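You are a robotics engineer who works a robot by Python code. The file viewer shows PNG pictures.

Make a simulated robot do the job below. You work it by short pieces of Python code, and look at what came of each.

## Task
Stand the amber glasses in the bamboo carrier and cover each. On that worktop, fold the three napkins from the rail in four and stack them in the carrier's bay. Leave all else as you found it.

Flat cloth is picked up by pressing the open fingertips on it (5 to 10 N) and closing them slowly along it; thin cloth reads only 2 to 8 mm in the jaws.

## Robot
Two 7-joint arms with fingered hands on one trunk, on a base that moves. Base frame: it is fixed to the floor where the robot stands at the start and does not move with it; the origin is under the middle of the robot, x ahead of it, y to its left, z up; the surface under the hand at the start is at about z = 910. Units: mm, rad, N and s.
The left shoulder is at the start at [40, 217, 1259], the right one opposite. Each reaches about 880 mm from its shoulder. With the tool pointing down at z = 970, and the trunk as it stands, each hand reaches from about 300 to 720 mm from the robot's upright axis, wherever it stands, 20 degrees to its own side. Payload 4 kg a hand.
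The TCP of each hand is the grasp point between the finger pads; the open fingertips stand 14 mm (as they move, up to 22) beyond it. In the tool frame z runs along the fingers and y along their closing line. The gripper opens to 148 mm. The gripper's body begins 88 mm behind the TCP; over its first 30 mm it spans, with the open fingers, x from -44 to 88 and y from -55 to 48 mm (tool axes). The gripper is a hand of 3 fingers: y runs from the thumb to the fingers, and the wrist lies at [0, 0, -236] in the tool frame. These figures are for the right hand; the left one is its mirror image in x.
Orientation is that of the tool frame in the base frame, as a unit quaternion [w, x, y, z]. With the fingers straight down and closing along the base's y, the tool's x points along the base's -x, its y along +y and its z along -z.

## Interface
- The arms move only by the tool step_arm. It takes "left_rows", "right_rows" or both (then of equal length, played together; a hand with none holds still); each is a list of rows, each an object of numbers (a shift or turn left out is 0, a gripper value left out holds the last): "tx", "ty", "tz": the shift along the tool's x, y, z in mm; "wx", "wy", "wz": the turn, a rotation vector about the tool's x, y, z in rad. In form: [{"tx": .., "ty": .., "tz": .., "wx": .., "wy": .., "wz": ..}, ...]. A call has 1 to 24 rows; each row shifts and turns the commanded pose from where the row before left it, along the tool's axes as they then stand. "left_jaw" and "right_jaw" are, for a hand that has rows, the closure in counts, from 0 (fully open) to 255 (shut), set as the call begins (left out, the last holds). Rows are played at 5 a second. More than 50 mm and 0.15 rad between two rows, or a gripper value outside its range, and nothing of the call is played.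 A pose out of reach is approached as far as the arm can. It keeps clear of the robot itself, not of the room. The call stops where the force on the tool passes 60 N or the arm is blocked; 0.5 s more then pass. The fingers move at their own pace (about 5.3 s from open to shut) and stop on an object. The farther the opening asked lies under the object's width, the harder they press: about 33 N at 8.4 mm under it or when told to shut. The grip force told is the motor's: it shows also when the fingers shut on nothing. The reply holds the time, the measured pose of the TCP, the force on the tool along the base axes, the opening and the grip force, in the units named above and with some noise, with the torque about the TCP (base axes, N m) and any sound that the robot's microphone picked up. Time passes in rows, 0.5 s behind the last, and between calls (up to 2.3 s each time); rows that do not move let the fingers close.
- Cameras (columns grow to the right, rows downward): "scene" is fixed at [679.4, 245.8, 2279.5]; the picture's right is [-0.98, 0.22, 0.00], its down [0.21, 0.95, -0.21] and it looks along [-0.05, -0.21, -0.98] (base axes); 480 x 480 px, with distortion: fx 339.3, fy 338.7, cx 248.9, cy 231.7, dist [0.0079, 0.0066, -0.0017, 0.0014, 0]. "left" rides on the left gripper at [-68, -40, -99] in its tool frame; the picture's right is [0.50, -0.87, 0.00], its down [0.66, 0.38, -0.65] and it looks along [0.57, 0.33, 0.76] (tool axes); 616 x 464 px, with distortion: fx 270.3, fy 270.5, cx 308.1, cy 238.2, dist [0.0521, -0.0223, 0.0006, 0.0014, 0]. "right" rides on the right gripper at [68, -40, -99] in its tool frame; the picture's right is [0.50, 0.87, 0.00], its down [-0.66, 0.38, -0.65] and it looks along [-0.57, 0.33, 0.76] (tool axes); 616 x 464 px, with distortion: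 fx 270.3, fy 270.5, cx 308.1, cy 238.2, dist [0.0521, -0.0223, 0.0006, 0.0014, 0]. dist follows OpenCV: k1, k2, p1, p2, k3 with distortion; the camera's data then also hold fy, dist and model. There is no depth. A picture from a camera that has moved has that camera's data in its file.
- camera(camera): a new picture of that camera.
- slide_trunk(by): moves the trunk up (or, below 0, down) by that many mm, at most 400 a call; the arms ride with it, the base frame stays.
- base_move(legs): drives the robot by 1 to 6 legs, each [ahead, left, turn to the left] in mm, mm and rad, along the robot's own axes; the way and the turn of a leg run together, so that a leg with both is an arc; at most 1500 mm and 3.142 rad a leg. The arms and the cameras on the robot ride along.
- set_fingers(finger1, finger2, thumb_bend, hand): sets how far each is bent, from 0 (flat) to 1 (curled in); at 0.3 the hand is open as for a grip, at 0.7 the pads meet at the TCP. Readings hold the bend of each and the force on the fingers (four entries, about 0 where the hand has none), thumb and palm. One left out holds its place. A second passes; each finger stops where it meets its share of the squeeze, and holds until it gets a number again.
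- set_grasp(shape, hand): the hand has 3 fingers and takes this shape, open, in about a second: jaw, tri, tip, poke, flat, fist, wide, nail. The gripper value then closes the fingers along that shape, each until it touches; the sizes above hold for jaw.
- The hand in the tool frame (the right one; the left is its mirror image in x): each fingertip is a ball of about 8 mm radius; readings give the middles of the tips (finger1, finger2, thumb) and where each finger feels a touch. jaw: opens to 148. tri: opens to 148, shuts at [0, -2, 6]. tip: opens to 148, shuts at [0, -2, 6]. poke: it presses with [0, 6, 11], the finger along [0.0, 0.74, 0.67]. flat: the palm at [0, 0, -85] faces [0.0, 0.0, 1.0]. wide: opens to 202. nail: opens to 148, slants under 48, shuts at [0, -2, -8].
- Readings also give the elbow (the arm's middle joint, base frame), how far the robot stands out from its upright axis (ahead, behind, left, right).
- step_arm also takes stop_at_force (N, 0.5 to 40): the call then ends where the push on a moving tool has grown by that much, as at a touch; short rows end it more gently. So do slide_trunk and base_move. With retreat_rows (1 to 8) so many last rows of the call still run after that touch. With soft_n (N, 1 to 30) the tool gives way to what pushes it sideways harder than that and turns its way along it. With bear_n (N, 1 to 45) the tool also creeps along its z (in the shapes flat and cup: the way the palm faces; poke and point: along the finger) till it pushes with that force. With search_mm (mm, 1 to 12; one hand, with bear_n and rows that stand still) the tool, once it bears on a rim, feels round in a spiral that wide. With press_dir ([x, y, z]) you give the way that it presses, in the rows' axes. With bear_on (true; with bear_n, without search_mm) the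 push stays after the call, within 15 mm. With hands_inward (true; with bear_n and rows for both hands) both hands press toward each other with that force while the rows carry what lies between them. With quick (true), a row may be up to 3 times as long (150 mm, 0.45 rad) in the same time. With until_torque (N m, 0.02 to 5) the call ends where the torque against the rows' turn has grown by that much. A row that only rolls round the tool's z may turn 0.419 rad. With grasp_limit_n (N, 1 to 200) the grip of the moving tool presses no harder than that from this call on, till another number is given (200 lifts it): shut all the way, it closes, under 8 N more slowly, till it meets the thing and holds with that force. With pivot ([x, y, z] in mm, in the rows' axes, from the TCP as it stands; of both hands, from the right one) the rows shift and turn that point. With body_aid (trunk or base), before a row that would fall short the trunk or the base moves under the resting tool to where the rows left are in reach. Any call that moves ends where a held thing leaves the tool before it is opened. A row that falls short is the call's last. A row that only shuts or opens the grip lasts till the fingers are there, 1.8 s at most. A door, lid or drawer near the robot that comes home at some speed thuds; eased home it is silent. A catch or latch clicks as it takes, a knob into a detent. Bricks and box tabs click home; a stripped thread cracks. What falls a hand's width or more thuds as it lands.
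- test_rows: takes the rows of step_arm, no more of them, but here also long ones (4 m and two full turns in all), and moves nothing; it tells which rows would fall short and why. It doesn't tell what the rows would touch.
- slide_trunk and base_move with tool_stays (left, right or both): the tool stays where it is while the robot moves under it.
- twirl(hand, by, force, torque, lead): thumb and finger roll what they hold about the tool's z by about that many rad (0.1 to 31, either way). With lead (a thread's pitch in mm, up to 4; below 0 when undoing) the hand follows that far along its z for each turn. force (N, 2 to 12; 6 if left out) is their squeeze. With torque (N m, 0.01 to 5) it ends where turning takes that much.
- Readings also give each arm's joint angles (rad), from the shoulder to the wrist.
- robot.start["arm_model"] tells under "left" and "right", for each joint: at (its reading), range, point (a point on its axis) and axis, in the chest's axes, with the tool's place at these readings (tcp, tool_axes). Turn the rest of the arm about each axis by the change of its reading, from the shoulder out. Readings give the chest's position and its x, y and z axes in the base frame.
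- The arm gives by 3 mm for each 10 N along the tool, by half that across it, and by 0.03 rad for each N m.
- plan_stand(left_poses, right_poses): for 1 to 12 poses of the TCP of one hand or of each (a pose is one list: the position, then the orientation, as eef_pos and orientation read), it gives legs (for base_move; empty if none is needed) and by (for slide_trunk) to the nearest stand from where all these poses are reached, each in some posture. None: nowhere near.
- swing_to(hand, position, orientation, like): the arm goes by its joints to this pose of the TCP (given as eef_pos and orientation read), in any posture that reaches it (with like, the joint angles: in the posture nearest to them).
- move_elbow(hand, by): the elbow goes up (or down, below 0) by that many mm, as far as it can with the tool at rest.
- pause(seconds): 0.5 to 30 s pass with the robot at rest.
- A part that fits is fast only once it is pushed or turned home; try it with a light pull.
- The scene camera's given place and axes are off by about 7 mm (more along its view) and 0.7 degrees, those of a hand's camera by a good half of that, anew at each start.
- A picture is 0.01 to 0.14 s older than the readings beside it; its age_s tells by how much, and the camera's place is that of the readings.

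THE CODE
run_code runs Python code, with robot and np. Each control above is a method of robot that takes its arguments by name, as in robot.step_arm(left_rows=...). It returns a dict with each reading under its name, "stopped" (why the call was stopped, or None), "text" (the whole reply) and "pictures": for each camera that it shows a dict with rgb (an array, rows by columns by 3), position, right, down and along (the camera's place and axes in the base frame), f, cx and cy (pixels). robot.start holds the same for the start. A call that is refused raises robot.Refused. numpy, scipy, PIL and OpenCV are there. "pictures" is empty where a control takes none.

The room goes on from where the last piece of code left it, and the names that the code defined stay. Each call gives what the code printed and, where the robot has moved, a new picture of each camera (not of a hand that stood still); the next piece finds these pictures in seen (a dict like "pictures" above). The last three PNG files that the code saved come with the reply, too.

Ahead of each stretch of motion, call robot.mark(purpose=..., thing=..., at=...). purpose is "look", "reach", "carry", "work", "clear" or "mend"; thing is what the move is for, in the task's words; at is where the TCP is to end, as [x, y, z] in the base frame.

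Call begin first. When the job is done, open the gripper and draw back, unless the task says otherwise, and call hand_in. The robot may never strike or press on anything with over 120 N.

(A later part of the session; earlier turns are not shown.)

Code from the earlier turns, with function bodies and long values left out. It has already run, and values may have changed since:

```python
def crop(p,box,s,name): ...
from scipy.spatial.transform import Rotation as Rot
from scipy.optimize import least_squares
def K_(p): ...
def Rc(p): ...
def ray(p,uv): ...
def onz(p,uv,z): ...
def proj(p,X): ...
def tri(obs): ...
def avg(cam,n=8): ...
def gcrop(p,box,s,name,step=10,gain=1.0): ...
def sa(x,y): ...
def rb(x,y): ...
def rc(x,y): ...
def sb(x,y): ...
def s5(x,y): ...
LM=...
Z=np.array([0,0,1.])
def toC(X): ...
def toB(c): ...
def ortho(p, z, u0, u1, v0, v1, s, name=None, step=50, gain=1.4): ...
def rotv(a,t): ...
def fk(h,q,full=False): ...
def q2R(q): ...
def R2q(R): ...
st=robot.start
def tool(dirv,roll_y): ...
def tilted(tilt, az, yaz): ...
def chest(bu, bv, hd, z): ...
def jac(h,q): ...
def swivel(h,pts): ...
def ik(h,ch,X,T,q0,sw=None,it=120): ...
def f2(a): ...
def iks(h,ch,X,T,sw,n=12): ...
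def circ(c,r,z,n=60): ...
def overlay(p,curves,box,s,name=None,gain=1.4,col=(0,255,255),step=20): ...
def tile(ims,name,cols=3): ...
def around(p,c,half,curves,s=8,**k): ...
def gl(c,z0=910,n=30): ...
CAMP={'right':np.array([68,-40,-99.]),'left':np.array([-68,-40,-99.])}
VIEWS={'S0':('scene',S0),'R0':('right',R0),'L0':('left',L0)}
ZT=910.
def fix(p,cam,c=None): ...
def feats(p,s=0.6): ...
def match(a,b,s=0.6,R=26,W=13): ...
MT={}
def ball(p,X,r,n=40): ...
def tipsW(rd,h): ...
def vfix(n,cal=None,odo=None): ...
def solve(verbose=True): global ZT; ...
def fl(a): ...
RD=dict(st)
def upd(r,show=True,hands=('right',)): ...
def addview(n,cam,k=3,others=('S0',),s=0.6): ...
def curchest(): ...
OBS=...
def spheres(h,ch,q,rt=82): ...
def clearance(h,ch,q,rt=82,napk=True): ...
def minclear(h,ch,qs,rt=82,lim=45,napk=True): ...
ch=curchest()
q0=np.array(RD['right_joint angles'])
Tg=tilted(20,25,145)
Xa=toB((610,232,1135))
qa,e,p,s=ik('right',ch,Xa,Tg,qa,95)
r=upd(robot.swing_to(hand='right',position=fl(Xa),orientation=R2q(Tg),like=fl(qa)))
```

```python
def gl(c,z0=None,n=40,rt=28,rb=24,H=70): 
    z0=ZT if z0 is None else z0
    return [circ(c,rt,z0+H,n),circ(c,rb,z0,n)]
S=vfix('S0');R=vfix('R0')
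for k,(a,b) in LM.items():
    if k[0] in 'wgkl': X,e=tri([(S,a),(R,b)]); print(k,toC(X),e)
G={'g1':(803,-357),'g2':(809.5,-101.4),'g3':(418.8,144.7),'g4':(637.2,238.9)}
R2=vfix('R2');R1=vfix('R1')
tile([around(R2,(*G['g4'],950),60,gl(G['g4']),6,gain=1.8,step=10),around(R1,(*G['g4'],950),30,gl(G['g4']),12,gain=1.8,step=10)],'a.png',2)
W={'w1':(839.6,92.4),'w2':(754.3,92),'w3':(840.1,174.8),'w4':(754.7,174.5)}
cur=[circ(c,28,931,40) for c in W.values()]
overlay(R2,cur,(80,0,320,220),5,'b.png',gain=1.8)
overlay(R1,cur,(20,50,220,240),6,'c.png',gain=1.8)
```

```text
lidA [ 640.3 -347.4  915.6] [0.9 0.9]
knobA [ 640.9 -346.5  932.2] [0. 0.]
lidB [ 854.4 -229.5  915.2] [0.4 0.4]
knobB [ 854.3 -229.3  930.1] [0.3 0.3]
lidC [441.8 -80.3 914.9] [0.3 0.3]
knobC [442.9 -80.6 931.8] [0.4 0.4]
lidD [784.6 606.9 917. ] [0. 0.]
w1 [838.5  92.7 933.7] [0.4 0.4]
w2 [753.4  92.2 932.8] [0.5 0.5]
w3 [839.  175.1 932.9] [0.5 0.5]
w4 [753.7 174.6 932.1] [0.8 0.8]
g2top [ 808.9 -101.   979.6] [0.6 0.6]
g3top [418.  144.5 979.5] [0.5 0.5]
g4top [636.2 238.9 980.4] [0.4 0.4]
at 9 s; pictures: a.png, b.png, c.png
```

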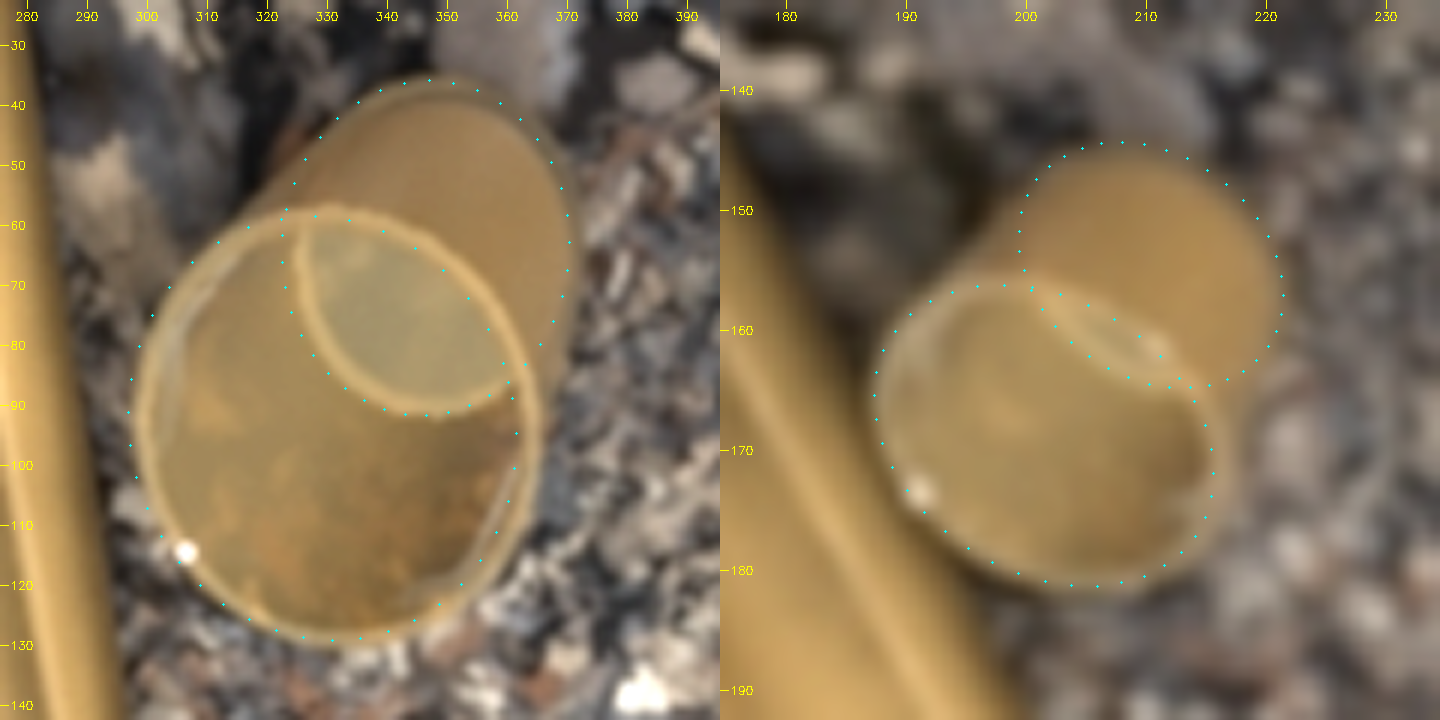

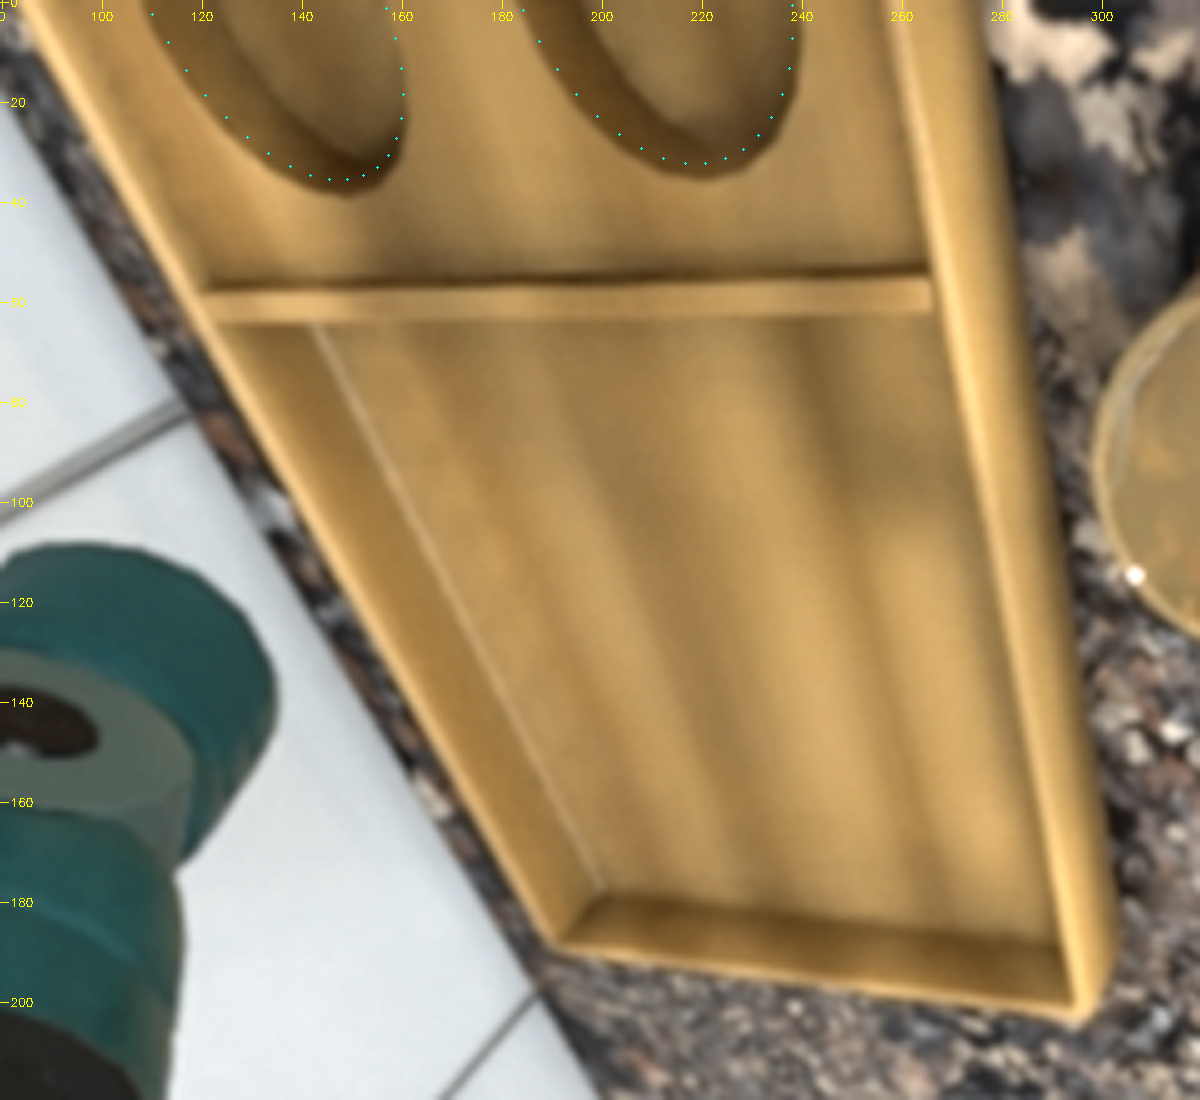

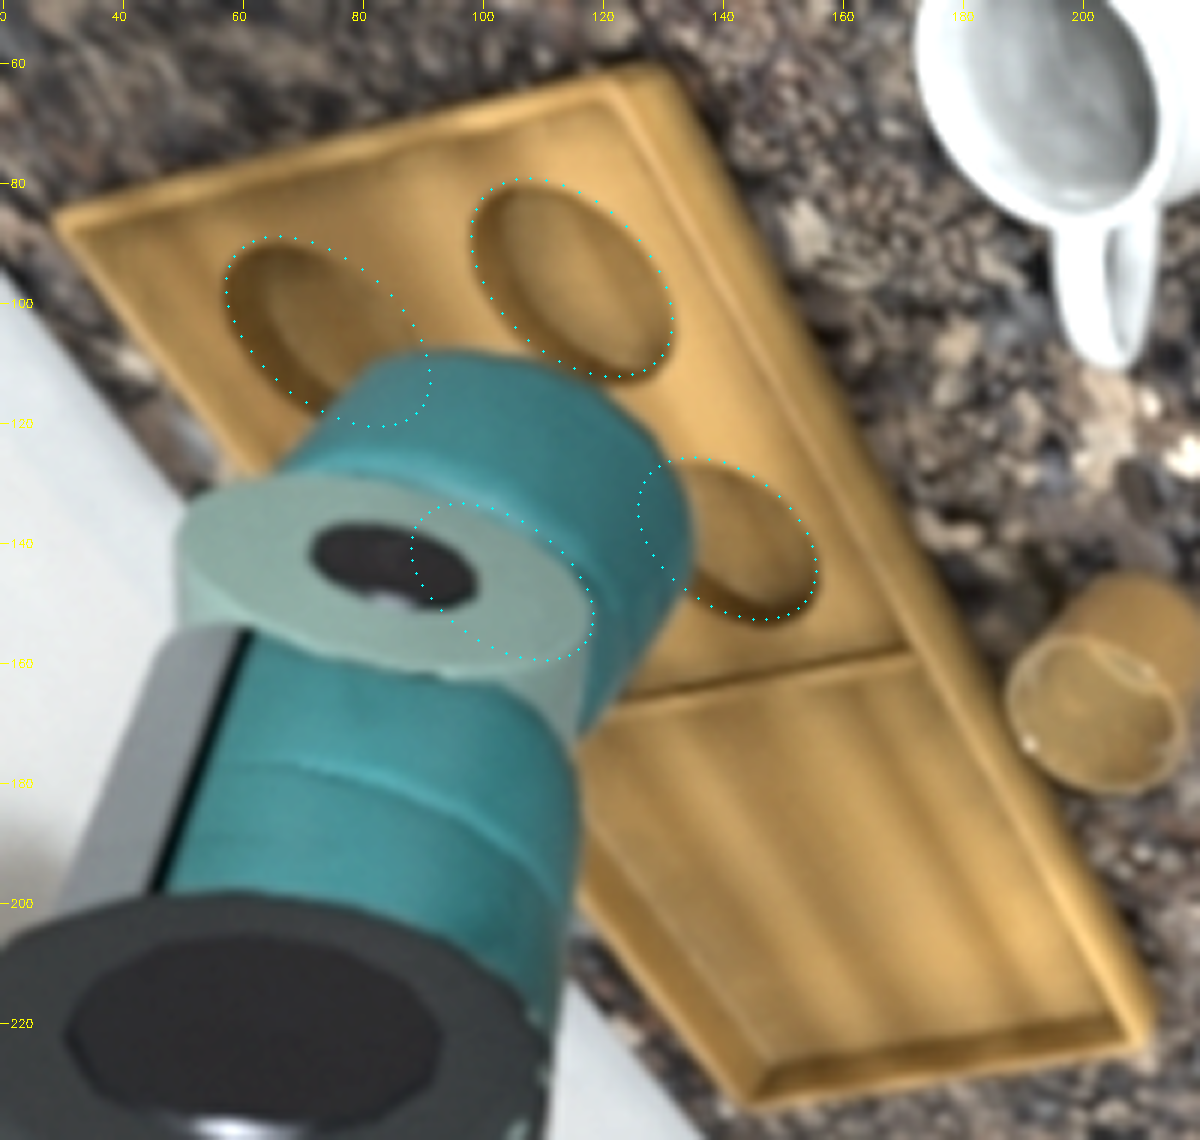

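```python
from scipy.ndimage import map_coordinates, gaussian_filter
from scipy.optimize import minimize
from scipy.spatial.transform import Slerp
def edgepts(p,c,r,z,sign,chan=None,arc=(0,360),w=4.,n=48,thr=0.0):
    # edge points near the circle; sign +1: brighter outside
    im=p['rgb'].astype(float); g=im.mean(2) if chan is None else chan(im); g=gaussian_filter(g,0.6); out=[]
    for a in np.radians(np.linspace(arc[0],arc[1],n,endpoint=False)):
        rr=r+np.linspace(-w,w,41); X=toB(np.c_[c[0]+rr*np.cos(a),c[1]+rr*np.sin(a),np.full(41,z)]); uv=proj(p,X)
        if (uv<1).any() or (uv[:,0]>g.shape[1]-2).any() or (uv[:,1]>g.shape[0]-2).any(): continue
        v=map_coordinates(g,[uv[:,1],uv[:,0]],order=3,prefilter=False); d=np.gradient(v)*sign; i=d.argmax()
        if 1<i<39 and d[i]>thr: out.append(uv[i])
    return np.array(out).reshape(-1,2)
def fitcirc(obs,c,r,z,free=(1,1,1,1)):
    x0=np.array([c[0],c[1],r,z],float); fr=np.array(free,bool)
    def res(y):
        x=x0.copy(); x[fr]=y; o=[]
        for p,uv in obs:
            if len(uv)==0: continue
            P=toC(onz(p,uv,x[3])); sc=300/np.linalg.norm(p['position']-toB([x[0],x[1],x[3]]))
            o.append((np.hypot(P[:,0]-x[0],P[:,1]-x[1])-x[2])*sc)
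        return np.concatenate(o)
    s=least_squares(res,x0[fr],loss='soft_l1',f_scale=0.3); x=x0.copy(); x[fr]=s.x; return x,np.median(np.abs(res(s.x)))
warm=lambda im: im[...,0]-im[...,2]
for k,c in W.items():
    obs=[(vfix(n),edgepts(vfix(n),c,28.5,933,+1)) for n in ('S0','R0','R1','R2')]
    print(k,[len(o[1]) for o in obs],*fitcirc(obs,c,28.5,933))
for k,c in G.items():
    obs=[(vfix(n),edgepts(vfix(n),c,28.5,979.5,-1,warm)) for n in ('S0','R0','R1','R2')]
    print(k,[len(o[1]) for o in obs],*fitcirc(obs,c,28.5,979.5))
# path helper
CMD={}
def sync(h): CMD[h]=(np.array(RD[h+'_eef_pos'],float),q2R(RD[h+'_orientation']))
def smooth(P,rad):
    # polyline with rounded corners -> dense points with a waypoint parameter
    P=np.array(P,float); n=len(P); pts=[np.r_[P[0],0]]
    for i in range(1,n-1):
        a=P[i-1]-P[i]; b=P[i+1]-P[i]; la,lb=np.linalg.norm(a)+1e-9,np.linalg.norm(b)+1e-9
        rr=rad[i] if np.ndim(rad) else rad
        fa=min(rr/la,.5); fb=min(rr/lb,.5); A=np.r_[P[i]+a*fa,i-fa]; B=np.r_[P[i]+b*fb,i+fb]; M=np.r_[P[i],i]
        for t in np.linspace(0,1,25)[1:]: pts.append(pts[-1]+(A-pts[-1])/(1+(1-t)*24))
        for t in np.linspace(0,1,13)[1:]: pts.append((1-t)**2*A+2*t*(1-t)*M+t*t*B)
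    E=np.r_[P[-1],n-1]
    for t in np.linspace(0,1,25)[1:]: pts.append(pts[-1]+(E-pts[-1])/(1+(1-t)*24))
    return np.array(pts)
def plan(wps,step=45,rad=40,acc=14,v0=0,v1=0,wstep=0.13):
    # wps: {hand:[(X base,R),...]} without the start; returns poses per row
    D={}
    for h,w in wps.items():
        Ps=[CMD[h][0]]+[a[0] for a in w]; Rs=Rot.from_matrix(np.array([CMD[h][1]]+[a[1] for a in w])); d=smooth(Ps,rad)
        D[h]=(d,Slerp(np.arange(len(Ps)),Rs)); N=len(Ps)-1
    s=np.linspace(0,N,600); ds=np.zeros(599); at={}
    for h,(d,sl) in D.items():
        X=np.c_[[np.interp(s,d[:,3],d[:,i]) for i in range(3)]].T; Rr=sl(s)
        ds=np.maximum(ds,np.maximum(np.linalg.norm(np.diff(X,axis=0),axis=1),(Rr[:-1].inv()*Rr[1:]).magnitude()*step/wstep))
    L=np.r_[0,np.cumsum(ds+1e-9)]; Lm=(L[1:]+L[:-1])/2
    v=np.minimum(step,np.minimum(np.sqrt(v0**2+2*acc*Lm),np.sqrt(v1**2+2*acc*(L[-1]-Lm))))
    T=np.r_[0,np.cumsum((ds+1e-9)/v)]; n=max(1,int(np.ceil(T[-1]))); si=np.interp(np.linspace(0,T[-1],n+1)[1:],T,s)
    return {h:[(np.array([np.interp(x,d[:,3],d[:,i]) for i in range(3)]),sl(min(x,N)).as_matrix()) for x in si] for h,(d,sl) in D.items()}
def torows(start,poses):
    X,T=start; rows=[]
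    for X2,T2 in poses:
        t=T.T@(X2-X); w=Rot.from_matrix(T.T@T2).as_rotvec(); rows.append(dict(zip(('tx','ty','tz','wx','wy','wz'),fl(np.r_[t,w])))); X,T=X2,T2
    return rows
def play(P,jaw=None,show=True,**kw):
    n=len(next(iter(P.values()))); k=int(np.ceil(n/24)); cuts=np.linspace(0,n,k+1).astype(int)
    for a,b in zip(cuts[:-1],cuts[1:]):
        args={h+'_rows':torows(CMD[h],P[h][a:b]) for h in P}
        if jaw is not None:
            for h in P:
                j=jaw.get(h) if isinstance(jaw,dict) else jaw
                if j is not None: args[h+'_jaw']=int(j)
        r=upd(robot.step_arm(**args,**kw),show,tuple(P))
        for h in P:
            CMD[h]=P[h][b-1]; e=np.array(r[h+'_eef_pos'])-CMD[h][0]; er=Rot.from_matrix(q2R(r[h+'_orientation'])@CMD[h][1].T).magnitude()
            if show: print('  rows',b-a,'off',toC(e),round(er,3))
            if r['stopped'] or np.linalg.norm(e)>6: sync(h)
        if r['stopped']: print(r['text'][:400]); break
    return r
def go(h,wps,jaw=None,step=45,rad=40,acc=14,v0=0,v1=0,**kw):
    return play(plan({h:[(toB(c),T) for c,T in wps]},step,rad,acc,v0,v1),jaw,**kw)
def still(h,n,jaw=None,**kw):
    hs=(h,) if isinstance(h,str) else h
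    return play({x:[CMD[x]]*n for x in hs},jaw,**kw)
def test(P):
    n=len(next(iter(P.values()))); idx=np.unique(np.linspace(0,n-1,min(n,24)).round().astype(int))
    t=robot.test_rows(**{h+'_rows':torows(CMD[h],[P[h][i] for i in idx]) for h in P})['text']; return t
def jawfor(w): return int(round(255*(1-w/148)))
sync('right');sync('left')
```

```text
w1 [45, 41, 40, 0] [839.4  93.8  28.6 933.8] 0.17024137860584365
w2 [48, 46, 47, 0] [753.8  93.5  28.5 933.5] 0.146937049884794
w3 [47, 42, 18, 24] [839.2 175.9  28.9 933.1] 0.17714734885710362
w4 [48, 48, 40, 20] [753.4 175.8  28.5 933.3] 0.1571138850616584
g1 [21, 20, 0, 0] [ 802.  -358.9   29.3  980.5] 0.2881499973949674
g2 [33, 33, 0, 0] [ 809.5 -102.2   28.7  979.3] 0.27481937997505795
g3 [30, 32, 41, 0] [417.1 145.3  30.2 979. ] 0.14416429890810617
g4 [45, 20, 30, 47] [634.9 238.4  29.2 979.6] 0.18015610453664394
at 9 s; pictures: none, as the robot has not moved
```

```python
W={'w1':(839.3,93.7),'w2':(753.7,93.5),'w3':(839.2,175.9),'w4':(753.5,175.8)}
G={'g1':(802.3,-358.5),'g2':(809.3,-101.8),'g3':(417.5,145),'g4':(635.7,238.7)}
def tcp_for(c,T,d=13.5): return np.array(c,float)-d*toC(T[:,2])
Tg=tilted(20,25,145)
cg=tcp_for((*G['g4'],960),Tg)
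robot.mark(purpose='reach',thing='amber glass by the carrier',at=fl(toB(cg)))
r=go('right',[(cg+[0,0,60],Tg),(cg,Tg)],jaw=jawfor(90),step=30,acc=8)
print(r['right_fingertips'],r['right_bend']); print(toC(tipsW(r,'right')))
```

```text
R C [631.6 236.9 973. ] F [-0.2  0.2 -0.1] w 90.6 g 0.0 [0.0, 0.1, 0.0, 0.0, 0.0, 0.0] q [1.57 0.93 -1.77 1.81 -2.42 1.54 1.99] el [ 571.  -73. 1253.]
  t 12.1 stopped: None []
  rows 10 off [0.1 0.2 0.3] 0.004
[[46.1, 27.0, 5.7], [-45.9, 27.1, 5.8], [0.1, -52.0, 6.3]] [0.46, 0.45, 0.46]
[[587.6 217.  949.5]
 [636.2 290.2 976.5]
 [674.6 207.1 975.8]]
at 12 s; pictures: scene, right
```

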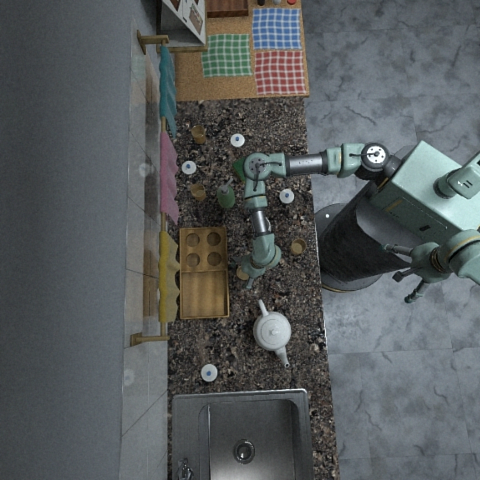

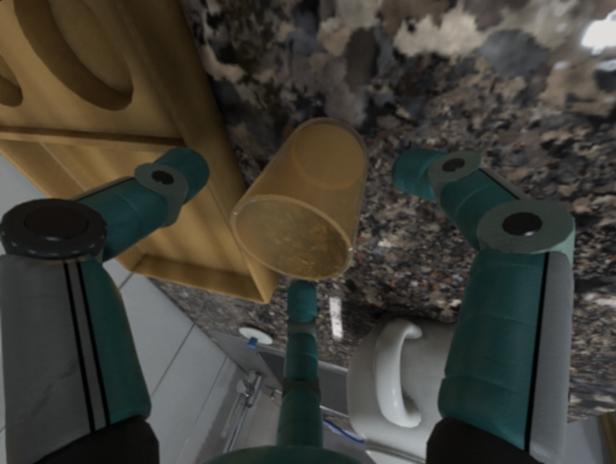

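```python
def snap(cam,k=2): return fix(avg(cam,k),cam)
p=snap('right',3)
ob=[(p,edgepts(p,G['g4'],28.7,979.5,-1,warm,w=3)),(vfix('R2'),edgepts(vfix('R2'),G['g4'],28.7,979.5,-1,warm,w=3))]
print(fitcirc(ob,G['g4'],28.7,979.5))
overlay(p,gl(G['g4'],rt=28.7,rb=24.5,H=71)+[ball(p,X,8) for X in tipsW(RD,'right')]+[circ(c,28.5,933.3) for c in W.values()],(0,0,460,340),3,'a.png',gain=1.8);
```

```text
(array([634.8, 238.2,  29.1, 980.2]), np.float64(0.3111758043930274))
at 12 s; pictures: a.png
```

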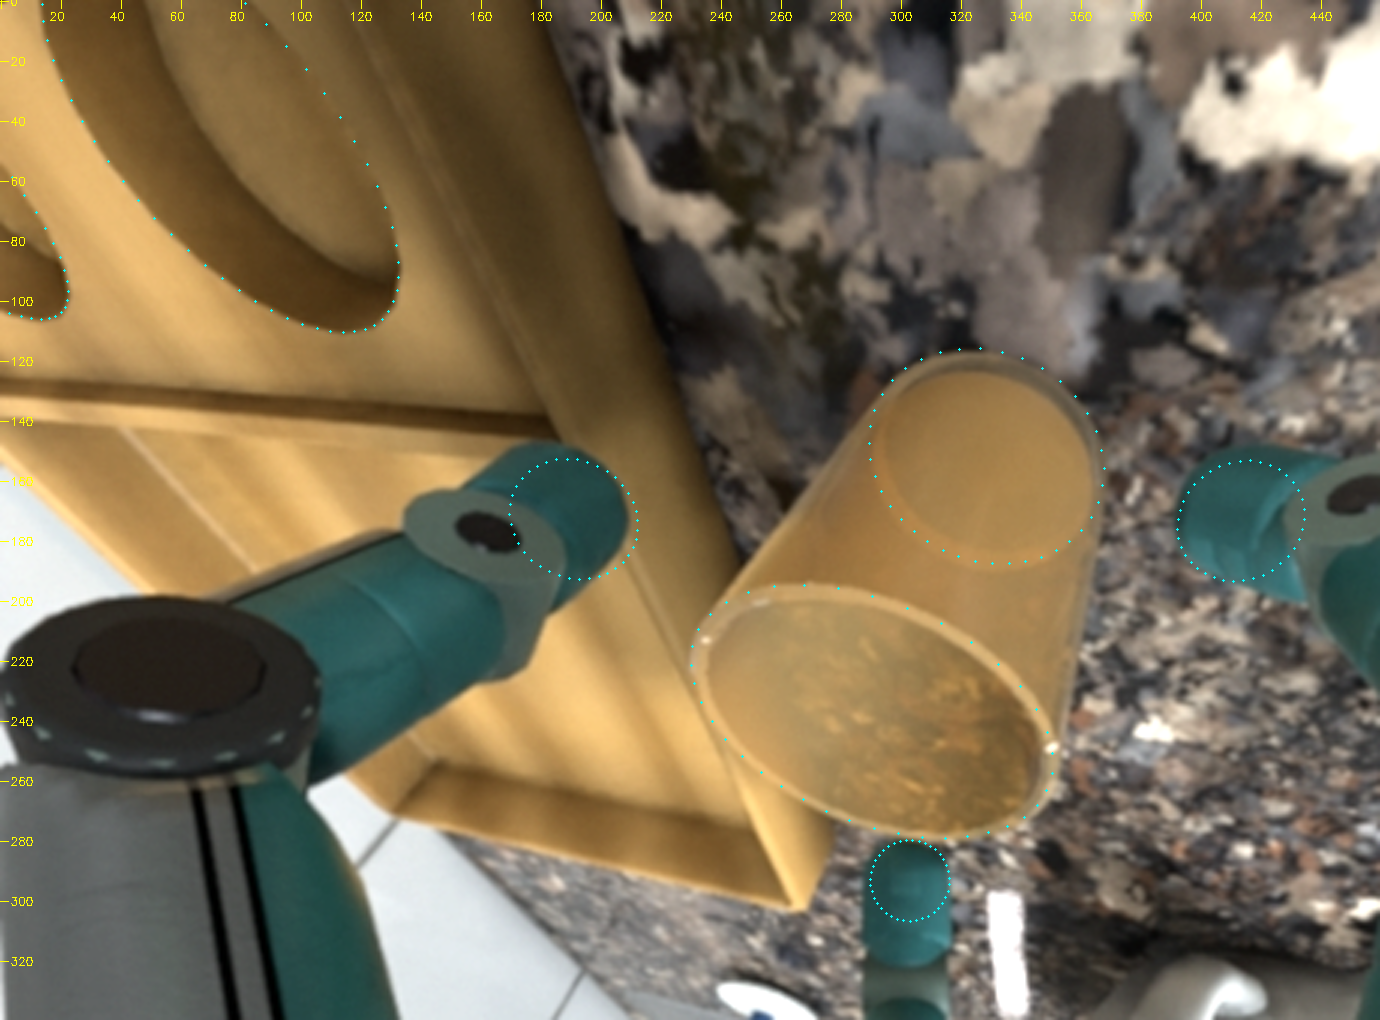

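```python
def tcp_for(c,T,d=6): return np.array(c,float)-d*toC(T[:,2])
G['g4']=(635.3,238.4)
cg=tcp_for((635.5,238.5,960),Tg)
P=plan({'right':[(toB(cg),Tg)]},step=5,acc=5); P['right']+= [P['right'][-1]]*6
r=play(P,jaw=255,grasp_limit_n=10)
print(r['text'][r['text'].find('right_eef'):][:900])
p=snap('right',2)
overlay(p,gl(G['g4'],rt=28.7,rb=24.5,H=71)+[ball(p,X,8) for X in tipsW(RD,'right')],(160,80,460,340),4,'a.png',gain=1.8);
```

```text
R C [633.3 237.3 966. ] F [-0.4 -0.3  0.1] w 51.8 g 10.1 [8.1, 9.0, 0.0, 0.0, 9.4, 0.0] q [1.55 0.93 -1.77 1.80 -2.43 1.52 1.99] el [ 572.  -72. 1249.]
  t 14.4 stopped: None []
  rows 9 off [-0.3 -0.3  0.4] 0.005
right_eef_pos: [664.7, 124.9, 966.0]
right_orientation: [0.171, -0.376, 0.91, -0.021]
right_force: [-0.4, -0.2, 0.1]
right_mean force: [-0.09, -0.22, 0.37]
right_moment: [0.07, -0.09, -0.02]
right_gripper_width: 51.8
right_finger_force: 10.1
right_shape: jaw
right_bend: [0.56, 0.56, 0.56]
right_finger forces: [8.1, 9.0, 0.0, 0.0, 9.4, 0.0]
right_fingertips: [[30.2, 18.1, 6.6], [-28.8, 17.0, 6.1], [0.0, -31.8, 5.4]]
right_touch: [[24.3, 14.5, 7.0], [-25.2, 13.8, 4.4], [-0.6, -27.5, 4.0]]
right_joint angles: [1.553, 0.925, -1.77, 1.796, -2.429, 1.525, 1.991]
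right_elbow: [551.0, -169.0, 1249.0]
right joints allow a turn about the tool's z of: [1.396, -5.236]
trunk travel left (down, up): [-429.0, 77.0]
robot x, y, heading: [19.5, 32.7, 0.686]
stands out: [610.0, 280.0, 340.0, 560.0]
chest position: [25.8, 32.9, 1258.8]
chest axes: [[0.7737, 0.6336, -0.0041], [-0.6336, 0.7737, 0.0014], [0.0
at 14 s; pictures: scene, right, a.png
```

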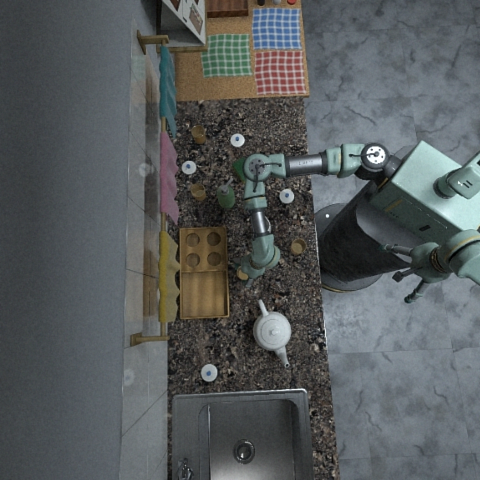

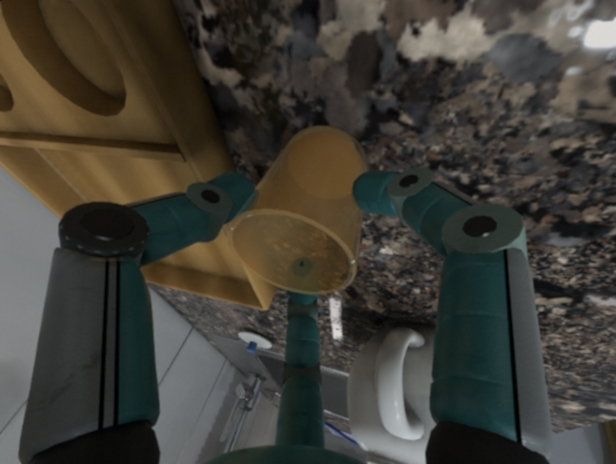

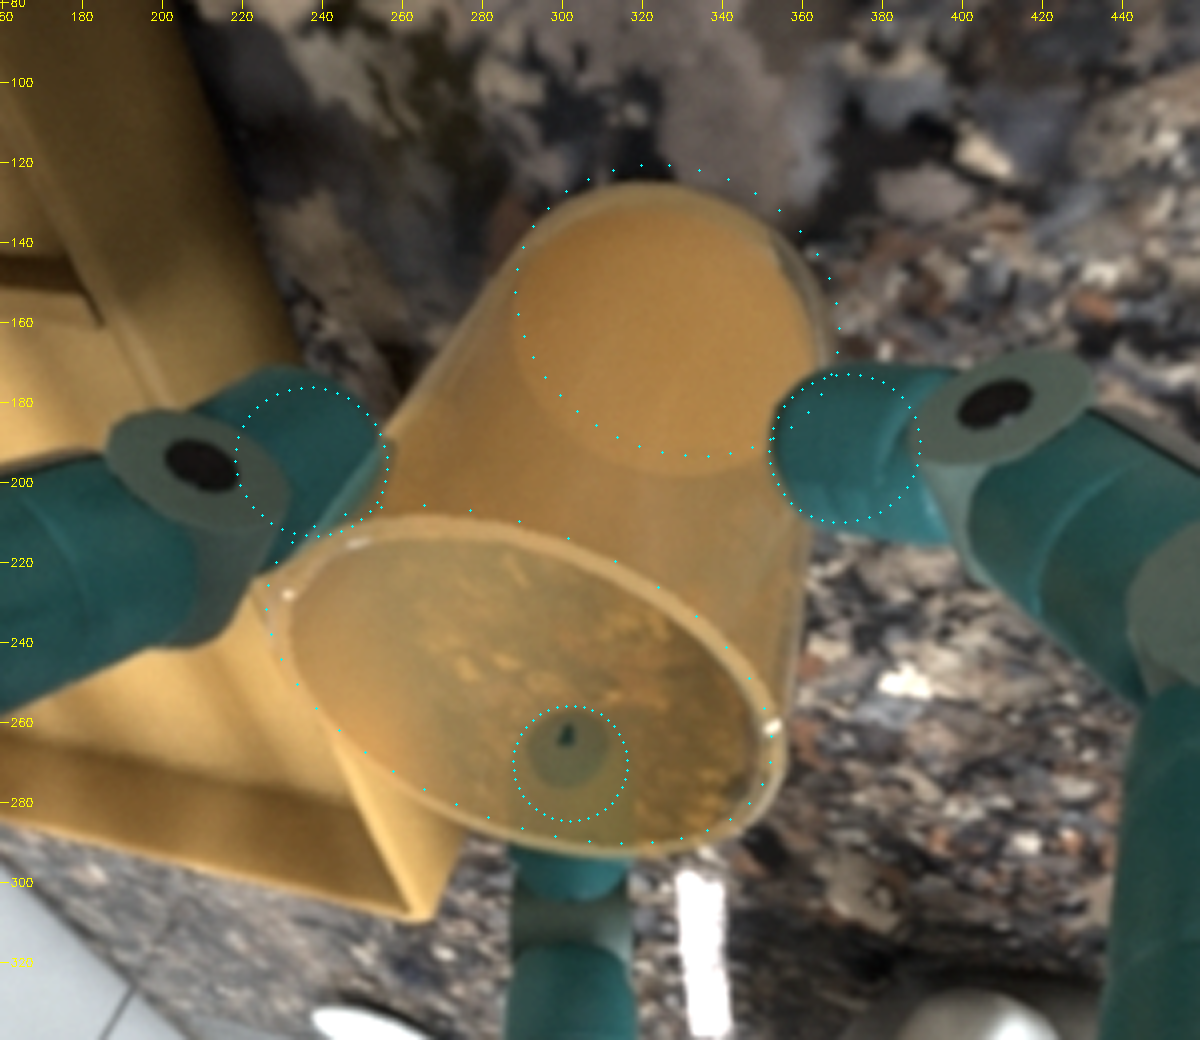

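```python
def simpath(h,P,sw=None):
    ch=curchest(); q=np.array(RD[h+'_joint angles']); qs=[];es=[]
    sw=swivel(h,fk(h,q,True)[2]) if sw is None else sw
    for X,T in P[h]:
        q,e,p,s=ik(h,ch,X,T,q,sw,40); qs.append(q); es.append(e)
    return ch,qs,max(es)
def check(P,rt=55,lim=40,napk=True,sw=None):
    for h in P:
        ch,qs,e=simpath(h,P,sw); print(h,'ik',round(e,1),f2(qs[-1]),minclear(h,ch,qs,rt,lim,napk))
    print(test(P))
Tw=tilted(21,22,142)
cw=tcp_for((*W['w3'],960+36),Tw)
P=plan({'right':[(toB(cg+[0,0,52]),Tg),(toB(cw+[-30,8,14]),Tw),(toB(cw),Tw)]},step=35,rad=25,acc=10)
check(P,40)
```

```text
right ik 0.1 [1.58 0.90 -1.74 0.99 -2.06 1.33 1.29] {'napkin': (22, 'hand', 10)}
every row is in reach
right fingertips at the last pose, as now bent (base frame): [[825.0, 23.0, 984.0], [866.0, 61.0, 1003.0], [878.0, 5.0, 1003.0]]
at 14 s; pictures: scene
```

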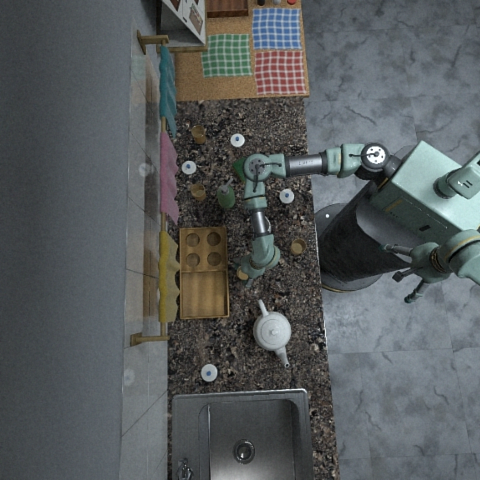

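```python
def gframe(x):
    # x: bottom centre (worktop axes), lean of the top toward u and v (rad)
    n=np.array([x[3],x[4],1.]); n/=np.linalg.norm(n); a=np.cross([0,1,0],n); a/=np.linalg.norm(a); return np.array(x[:3]),a,np.cross(n,a),n
def ring(x,r,h,ang): c,a,b,n=gframe(x); ang=np.asarray(ang); r=np.asarray(r); return toB(c+n*h+(r*np.cos(ang))[...,None]*a+(r*np.sin(ang))[...,None]*b)
GH,GRT,GRB=71.3,28.9,24.3
def gcur(x,n=50): t=np.linspace(0,2*np.pi,n); return [ring(x,GRT,GH,t),ring(x,GRB,0,t)]
def fitrings(p,x0,rings,prior=(3,3,1.5,.08,.08),its=(3,1.5,1.2),chan=None):
    # rings: (r,h,(a0,a1) in deg, sign, chan)
    x=np.array(x0,float); im=p['rgb'].astype(float)
    for w in its:
        obs=[]
        for r,h,arc,sg,chn in rings:
            g=gaussian_filter(chn(im),0.6); uvs=[]
            for a in np.radians(np.arange(arc[0],arc[1],5.)):
                uv=proj(p,ring(x,r+np.linspace(-w,w,31),h,np.full(31,a)))
                d=np.gradient(map_coordinates(g,[uv[:,1],uv[:,0]],order=3,prefilter=False))*sg; i=d.argmax()
                if 0<i<30 and d[i]>0: uvs.append(uv[i])
            obs.append((r,h,np.array(uvs).reshape(-1,2)))
        def res(y):
            c,a,b,n=gframe(y); o=[(y-x0)/np.array(prior)*0.6]; cp=toC(p['position'])
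            for r,h,uv in obs:
                if len(uv)==0: continue
                d=toC(ray(p,uv)); t=((c+n*h-cp)@n)/(d@n); Q=cp+d*t[:,None]-(c+n*h); o.append(np.linalg.norm(Q,axis=1)-r)
            return np.concatenate(o)
        s=least_squares(res,x,loss='cauchy',f_scale=0.4,x_scale=[1,1,1,.02,.02]); x=s.x
    return x,np.median(np.abs(res(x)))
grey=lambda im: im.mean(2)
def fitglass(p,x0,**k):
    cp=toC(p['position']); a=np.degrees(np.arctan2(cp[1]-x0[1],cp[0]-x0[0]))
    return fitrings(p,np.array(x0,float),[(GRT,GH,(0,360),-1,grey),(GRB,0,(a-80,a+80),-1,warm)],**k)
x,e=fitglass(p,[637,240,909.5,-.03,-.03]); print(x[:3],np.degrees(x[3:]),e)
overlay(p,gcur(x),(200,100,400,320),5,'a.png',gain=1.8);
```

```text
[637.3 240.4 909.6] [-2.4 -1.1] 0.16967208100978937
at 14 s; pictures: a.png
```

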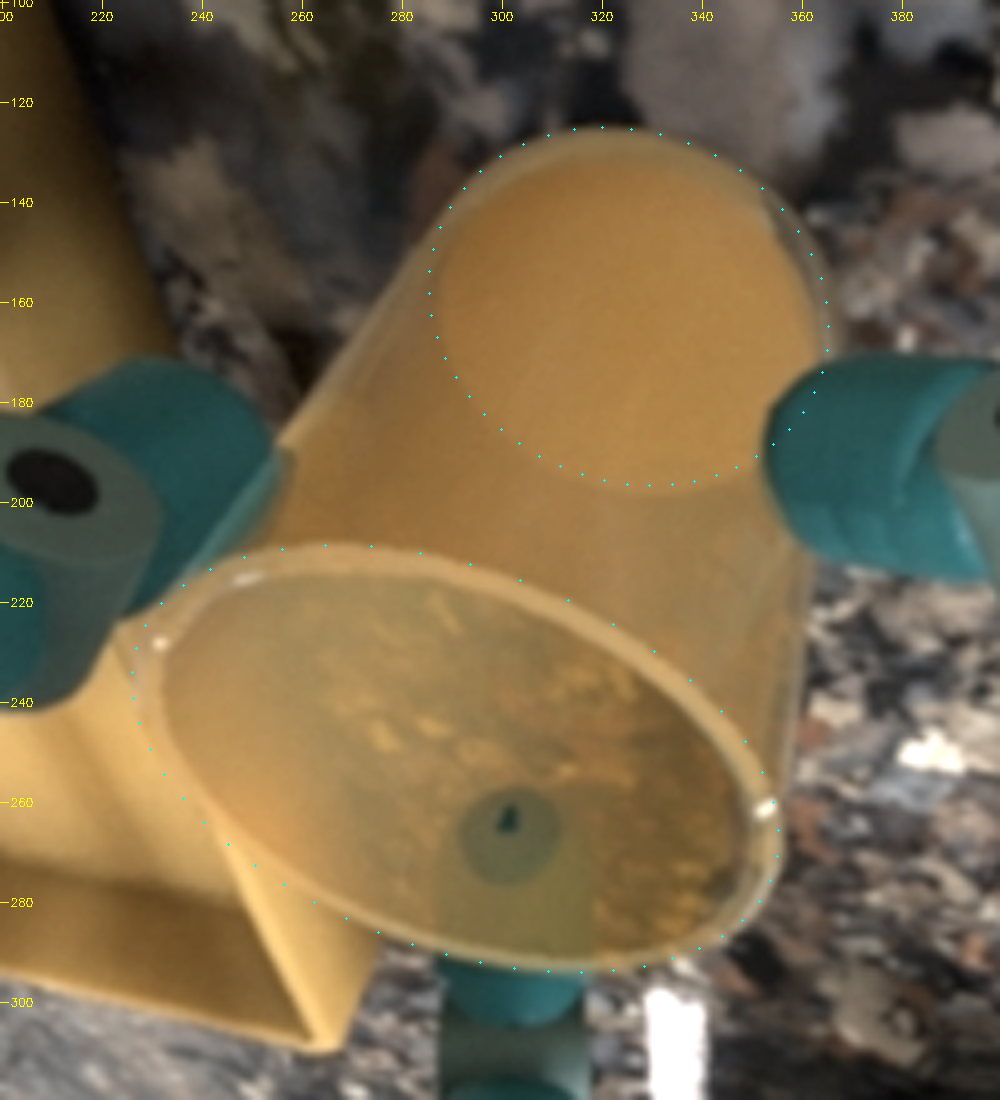

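```python
HELD={}
def hold(h,x):
    c,a,b,n=gframe(x); X=np.array(RD[h+'_eef_pos']); T=q2R(RD[h+'_orientation']); HELD[h]=(T.T@(toB(c)-X),T.T@toB(n))
def heldx(h):
    X=np.array(RD[h+'_eef_pos']); T=q2R(RD[h+'_orientation']); c=toC(X+T@HELD[h][0]); n=toC(T@HELD[h][1]); return np.r_[c,n[:2]/n[2]]
def poseheld(h,c,T):
    n=T@HELD[h][1]; ax=np.cross(n,Z); T2=Rot.from_rotvec(ax/ (np.linalg.norm(ax)+1e-12)*np.arccos(np.clip(n[2],-1,1))).as_matrix()@T
    return np.array(c,float)-toC(T2@HELD[h][0]),T2
hold('right',x)
cw,Tw=poseheld('right',(*W['w3'],944),tilted(18,20,140))
P=plan({'right':[(toB(cg+[0,0,52]),Tg),(toB(cw+[-30,8,14]),Tw),(toB(cw),Tw)]},step=35,rad=25,acc=10)
ch,qs,e=simpath('right',P); print(e,minclear('right',ch,qs,40))
robot.mark(purpose='carry',thing='amber glass to the back left well',at=fl(toB(cw+[0,0,-28])))
r=play(P)
p=snap('right',2); x,e=fitglass(p,heldx('right')); print(x[:3],np.degrees(x[3:]),e)
overlay(p,gcur(x)+[circ(c,28.5,933.3) for c in W.values()],(100,0,500,340),3.2,'a.png',gain=1.8);
```

```text
0.13238699132719325 {'napkin': (12, 'wrist', 10)}
R C [ 837.4  174.2 1000.5] F [-0.3 -0.1 -0.2] w 51.8 g 10.5 [8.2, 8.8, 0.0, 0.0, 9.5, 0.0] q [1.56 0.87 -1.68 0.90 -2.08 1.44 1.21] el [ 571.  -50. 1254.]
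  t 17.1 stopped: None []
  rows 11 off [-0.   0.1 -0.1] 0.003
[839.7 179.7 942.1] [ 0.5 -1.4] 0.23255563392030965
at 17 s; pictures: scene, right, a.png
```

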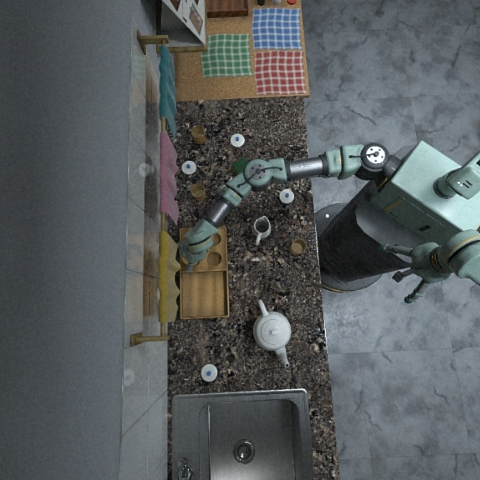

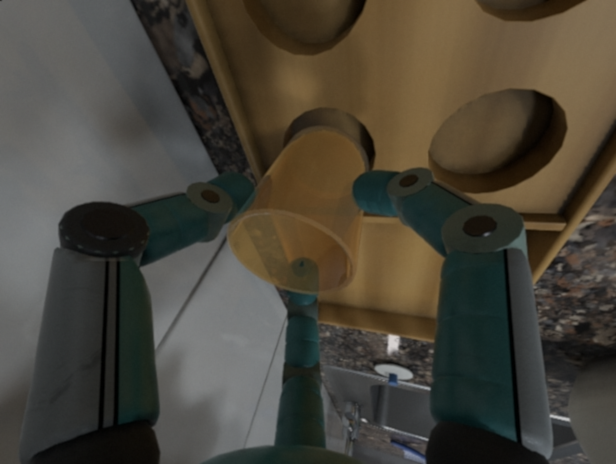

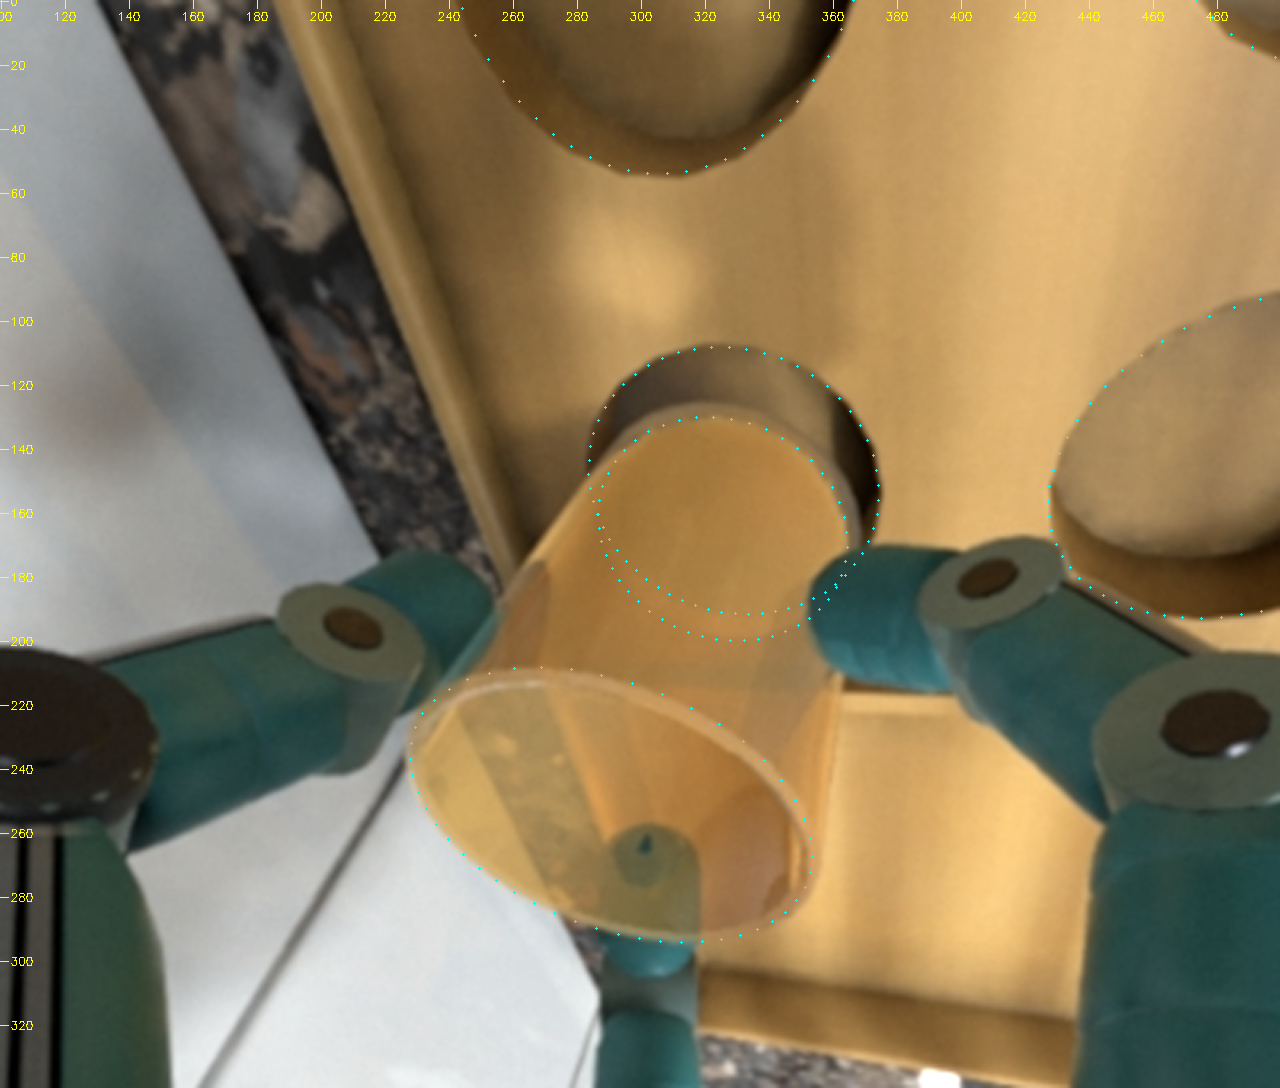

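```python
for uv in [(470,174),(440,163)]:
    for z in (912,915,918,921):
        c=toC(onz(p,uv,z)); print(z,round(np.hypot(*(c[:2]-W['w4'])),1),end='; ')
    print()
def down(h,dz,f=4,step=5,**k):
    X,T=CMD[h]; n=int(np.ceil(dz/step)); return play({h:[(X-[0,0,dz*(i+1)/n],T) for i in range(n)]},stop_at_force=f,**k)
r=down('right',31,4,4)
print(heldx('right'))
```

```text
912 30.3; 915 28.2; 918 26.1; 921 24.0; 
912 28.1; 915 26.9; 918 25.8; 921 24.9; 
R C [837.2 174.3 971.2] F [ 0.  -0.8  2.3] w 51.8 g 10.2 [8.1, 9.0, 0.1, 0.1, 10.0, 0.0] q [1.50 0.85 -1.66 0.88 -2.07 1.38 1.24] el [ 570.  -47. 1238.]
  t 19.2 stopped: None []
  rows 8 off [-0.3  0.3  1.6] 0.002
[839.  176.1 914.6  -0.    0. ]
at 19 s; pictures: scene, right
```

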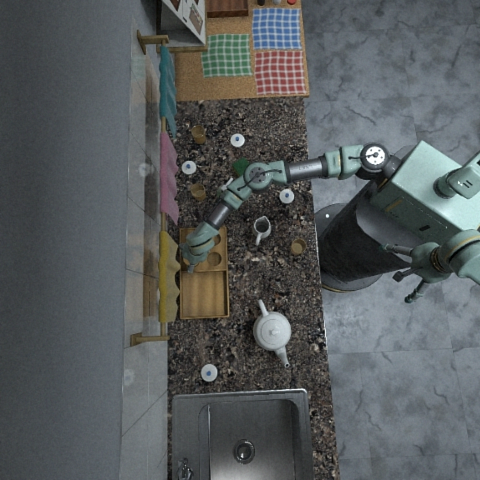

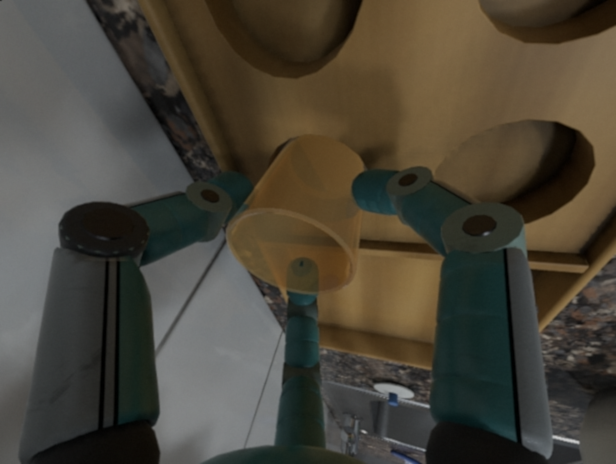

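```python
def tool_ray(p,uv,h='right'):
    X=np.array(RD[h+'_eef_pos']); T=q2R(RD[h+'_orientation']); return T.T@(p['position']-X),T.T@ray(p,uv)
p=snap('right',1)
for nm,uv in [('open knuckle',(60,222)),('open dist',(87,144)),('r53 kn',(55,221)),('r53 dist',(163,177)),('r33 kn',(102,222)),('r33 dist',(211,196)),('open base',(70,440)),('r33 base',(85,440))]:
    o,d=tool_ray(p,uv); t=(10-o[0])/d[0]; print(nm,o+d*t)
def spheres(h,ch,q,rt=82):
    X,T,pts,axs=fk(h,q,True); X=ch[1]@X+ch[0]; T=ch[1]@T; pts=pts@ch[1].T+ch[0]; o=[]
    for t in np.linspace(0.3,1,5): o.append(('upper',pts[1]+(pts[3]-pts[1])*t,55))
    o.append(('elbow',pts[3],68))
    for t in np.linspace(0.2,1,6): o.append(('fore',pts[3]+(pts[5]-pts[3])*t,48))
    o.append(('wrist',pts[5],55))
    for z,r in((-180,40),(-150,40),(-115,50)): o.append(('hand',X+T[:,2]*z,r))
    o.append(('cam',X+T@CAMP[h],17))
    kn=np.interp(rt,[8,33,53,82],[46,62,70,70])
    for a in (30,150,270):
        d=np.array([np.cos(np.radians(a)),np.sin(np.radians(a)),0])
        for rr,z,s in ((38,-85,13),((38+kn)/2,-59,12),(kn,-33,13),((kn+rt)/2,-13,11),(rt,6,9)): o.append(('fing',X+T@(d*rr+[0,0,z]),s))
    return o
OBS['g2']=(*G['g2'],29,980)
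T2=tilted(20,25,145); c2=tcp_for((*G['g2'],960),T2)
c0=toC(CMD['right'][0])
P=plan({'right':[(toB(c0+[-4,-2,55]),CMD['right'][1]),(toB([822,40,1040]),T2),(toB([822,-80,1040]),T2),(toB(c2+[4,0,62]),T2)]},step=40,rad=35,acc=12)
check(P,51)
P2={'right':[(toB(c2+[0,0,z]),T2) for z in (40,20,0)]}; ch,qs,e=simpath('right',P2); print(minclear('right',ch,qs,51))
```

```text
open knuckle [ 10.  -66.4 -47.5]
open dist [ 10.  -77.2 -17.2]
r53 kn [ 10.  -67.2 -47.7]
r53 dist [ 10.  -56.2 -17.2]
r33 kn [ 10.  -60.2 -43.5]
r33 dist [ 10.  -40.9 -16.2]
open base [ 10.  -43.3 -85.2]
r33 base [ 10.  -41.4 -85. ]
right ik 207.2 [2.51 1.58 -2.40 1.40 -2.09 1.50 0.87] {'soap': (16, 'fing', 8), 'pump': (30, 'fing', 8), 'g2': (25, 'fing', 9), 'napkin': (-13, 'fing', 10)}
every row is in reach
right fingertips at the last pose, as now bent (base frame): [[753.0, -249.0, 1011.0], [791.0, -208.0, 1029.0], [806.0, -264.0, 1029.0]]
{'soap': (18, 'hand', 2), 'pump': (23, 'hand', 2), 'nozzle': (40, 'hand', 2), 'g2': (10, 'fing', 1), 'napkin': (15, 'hand', 0)}
at 19 s; pictures: scene
```

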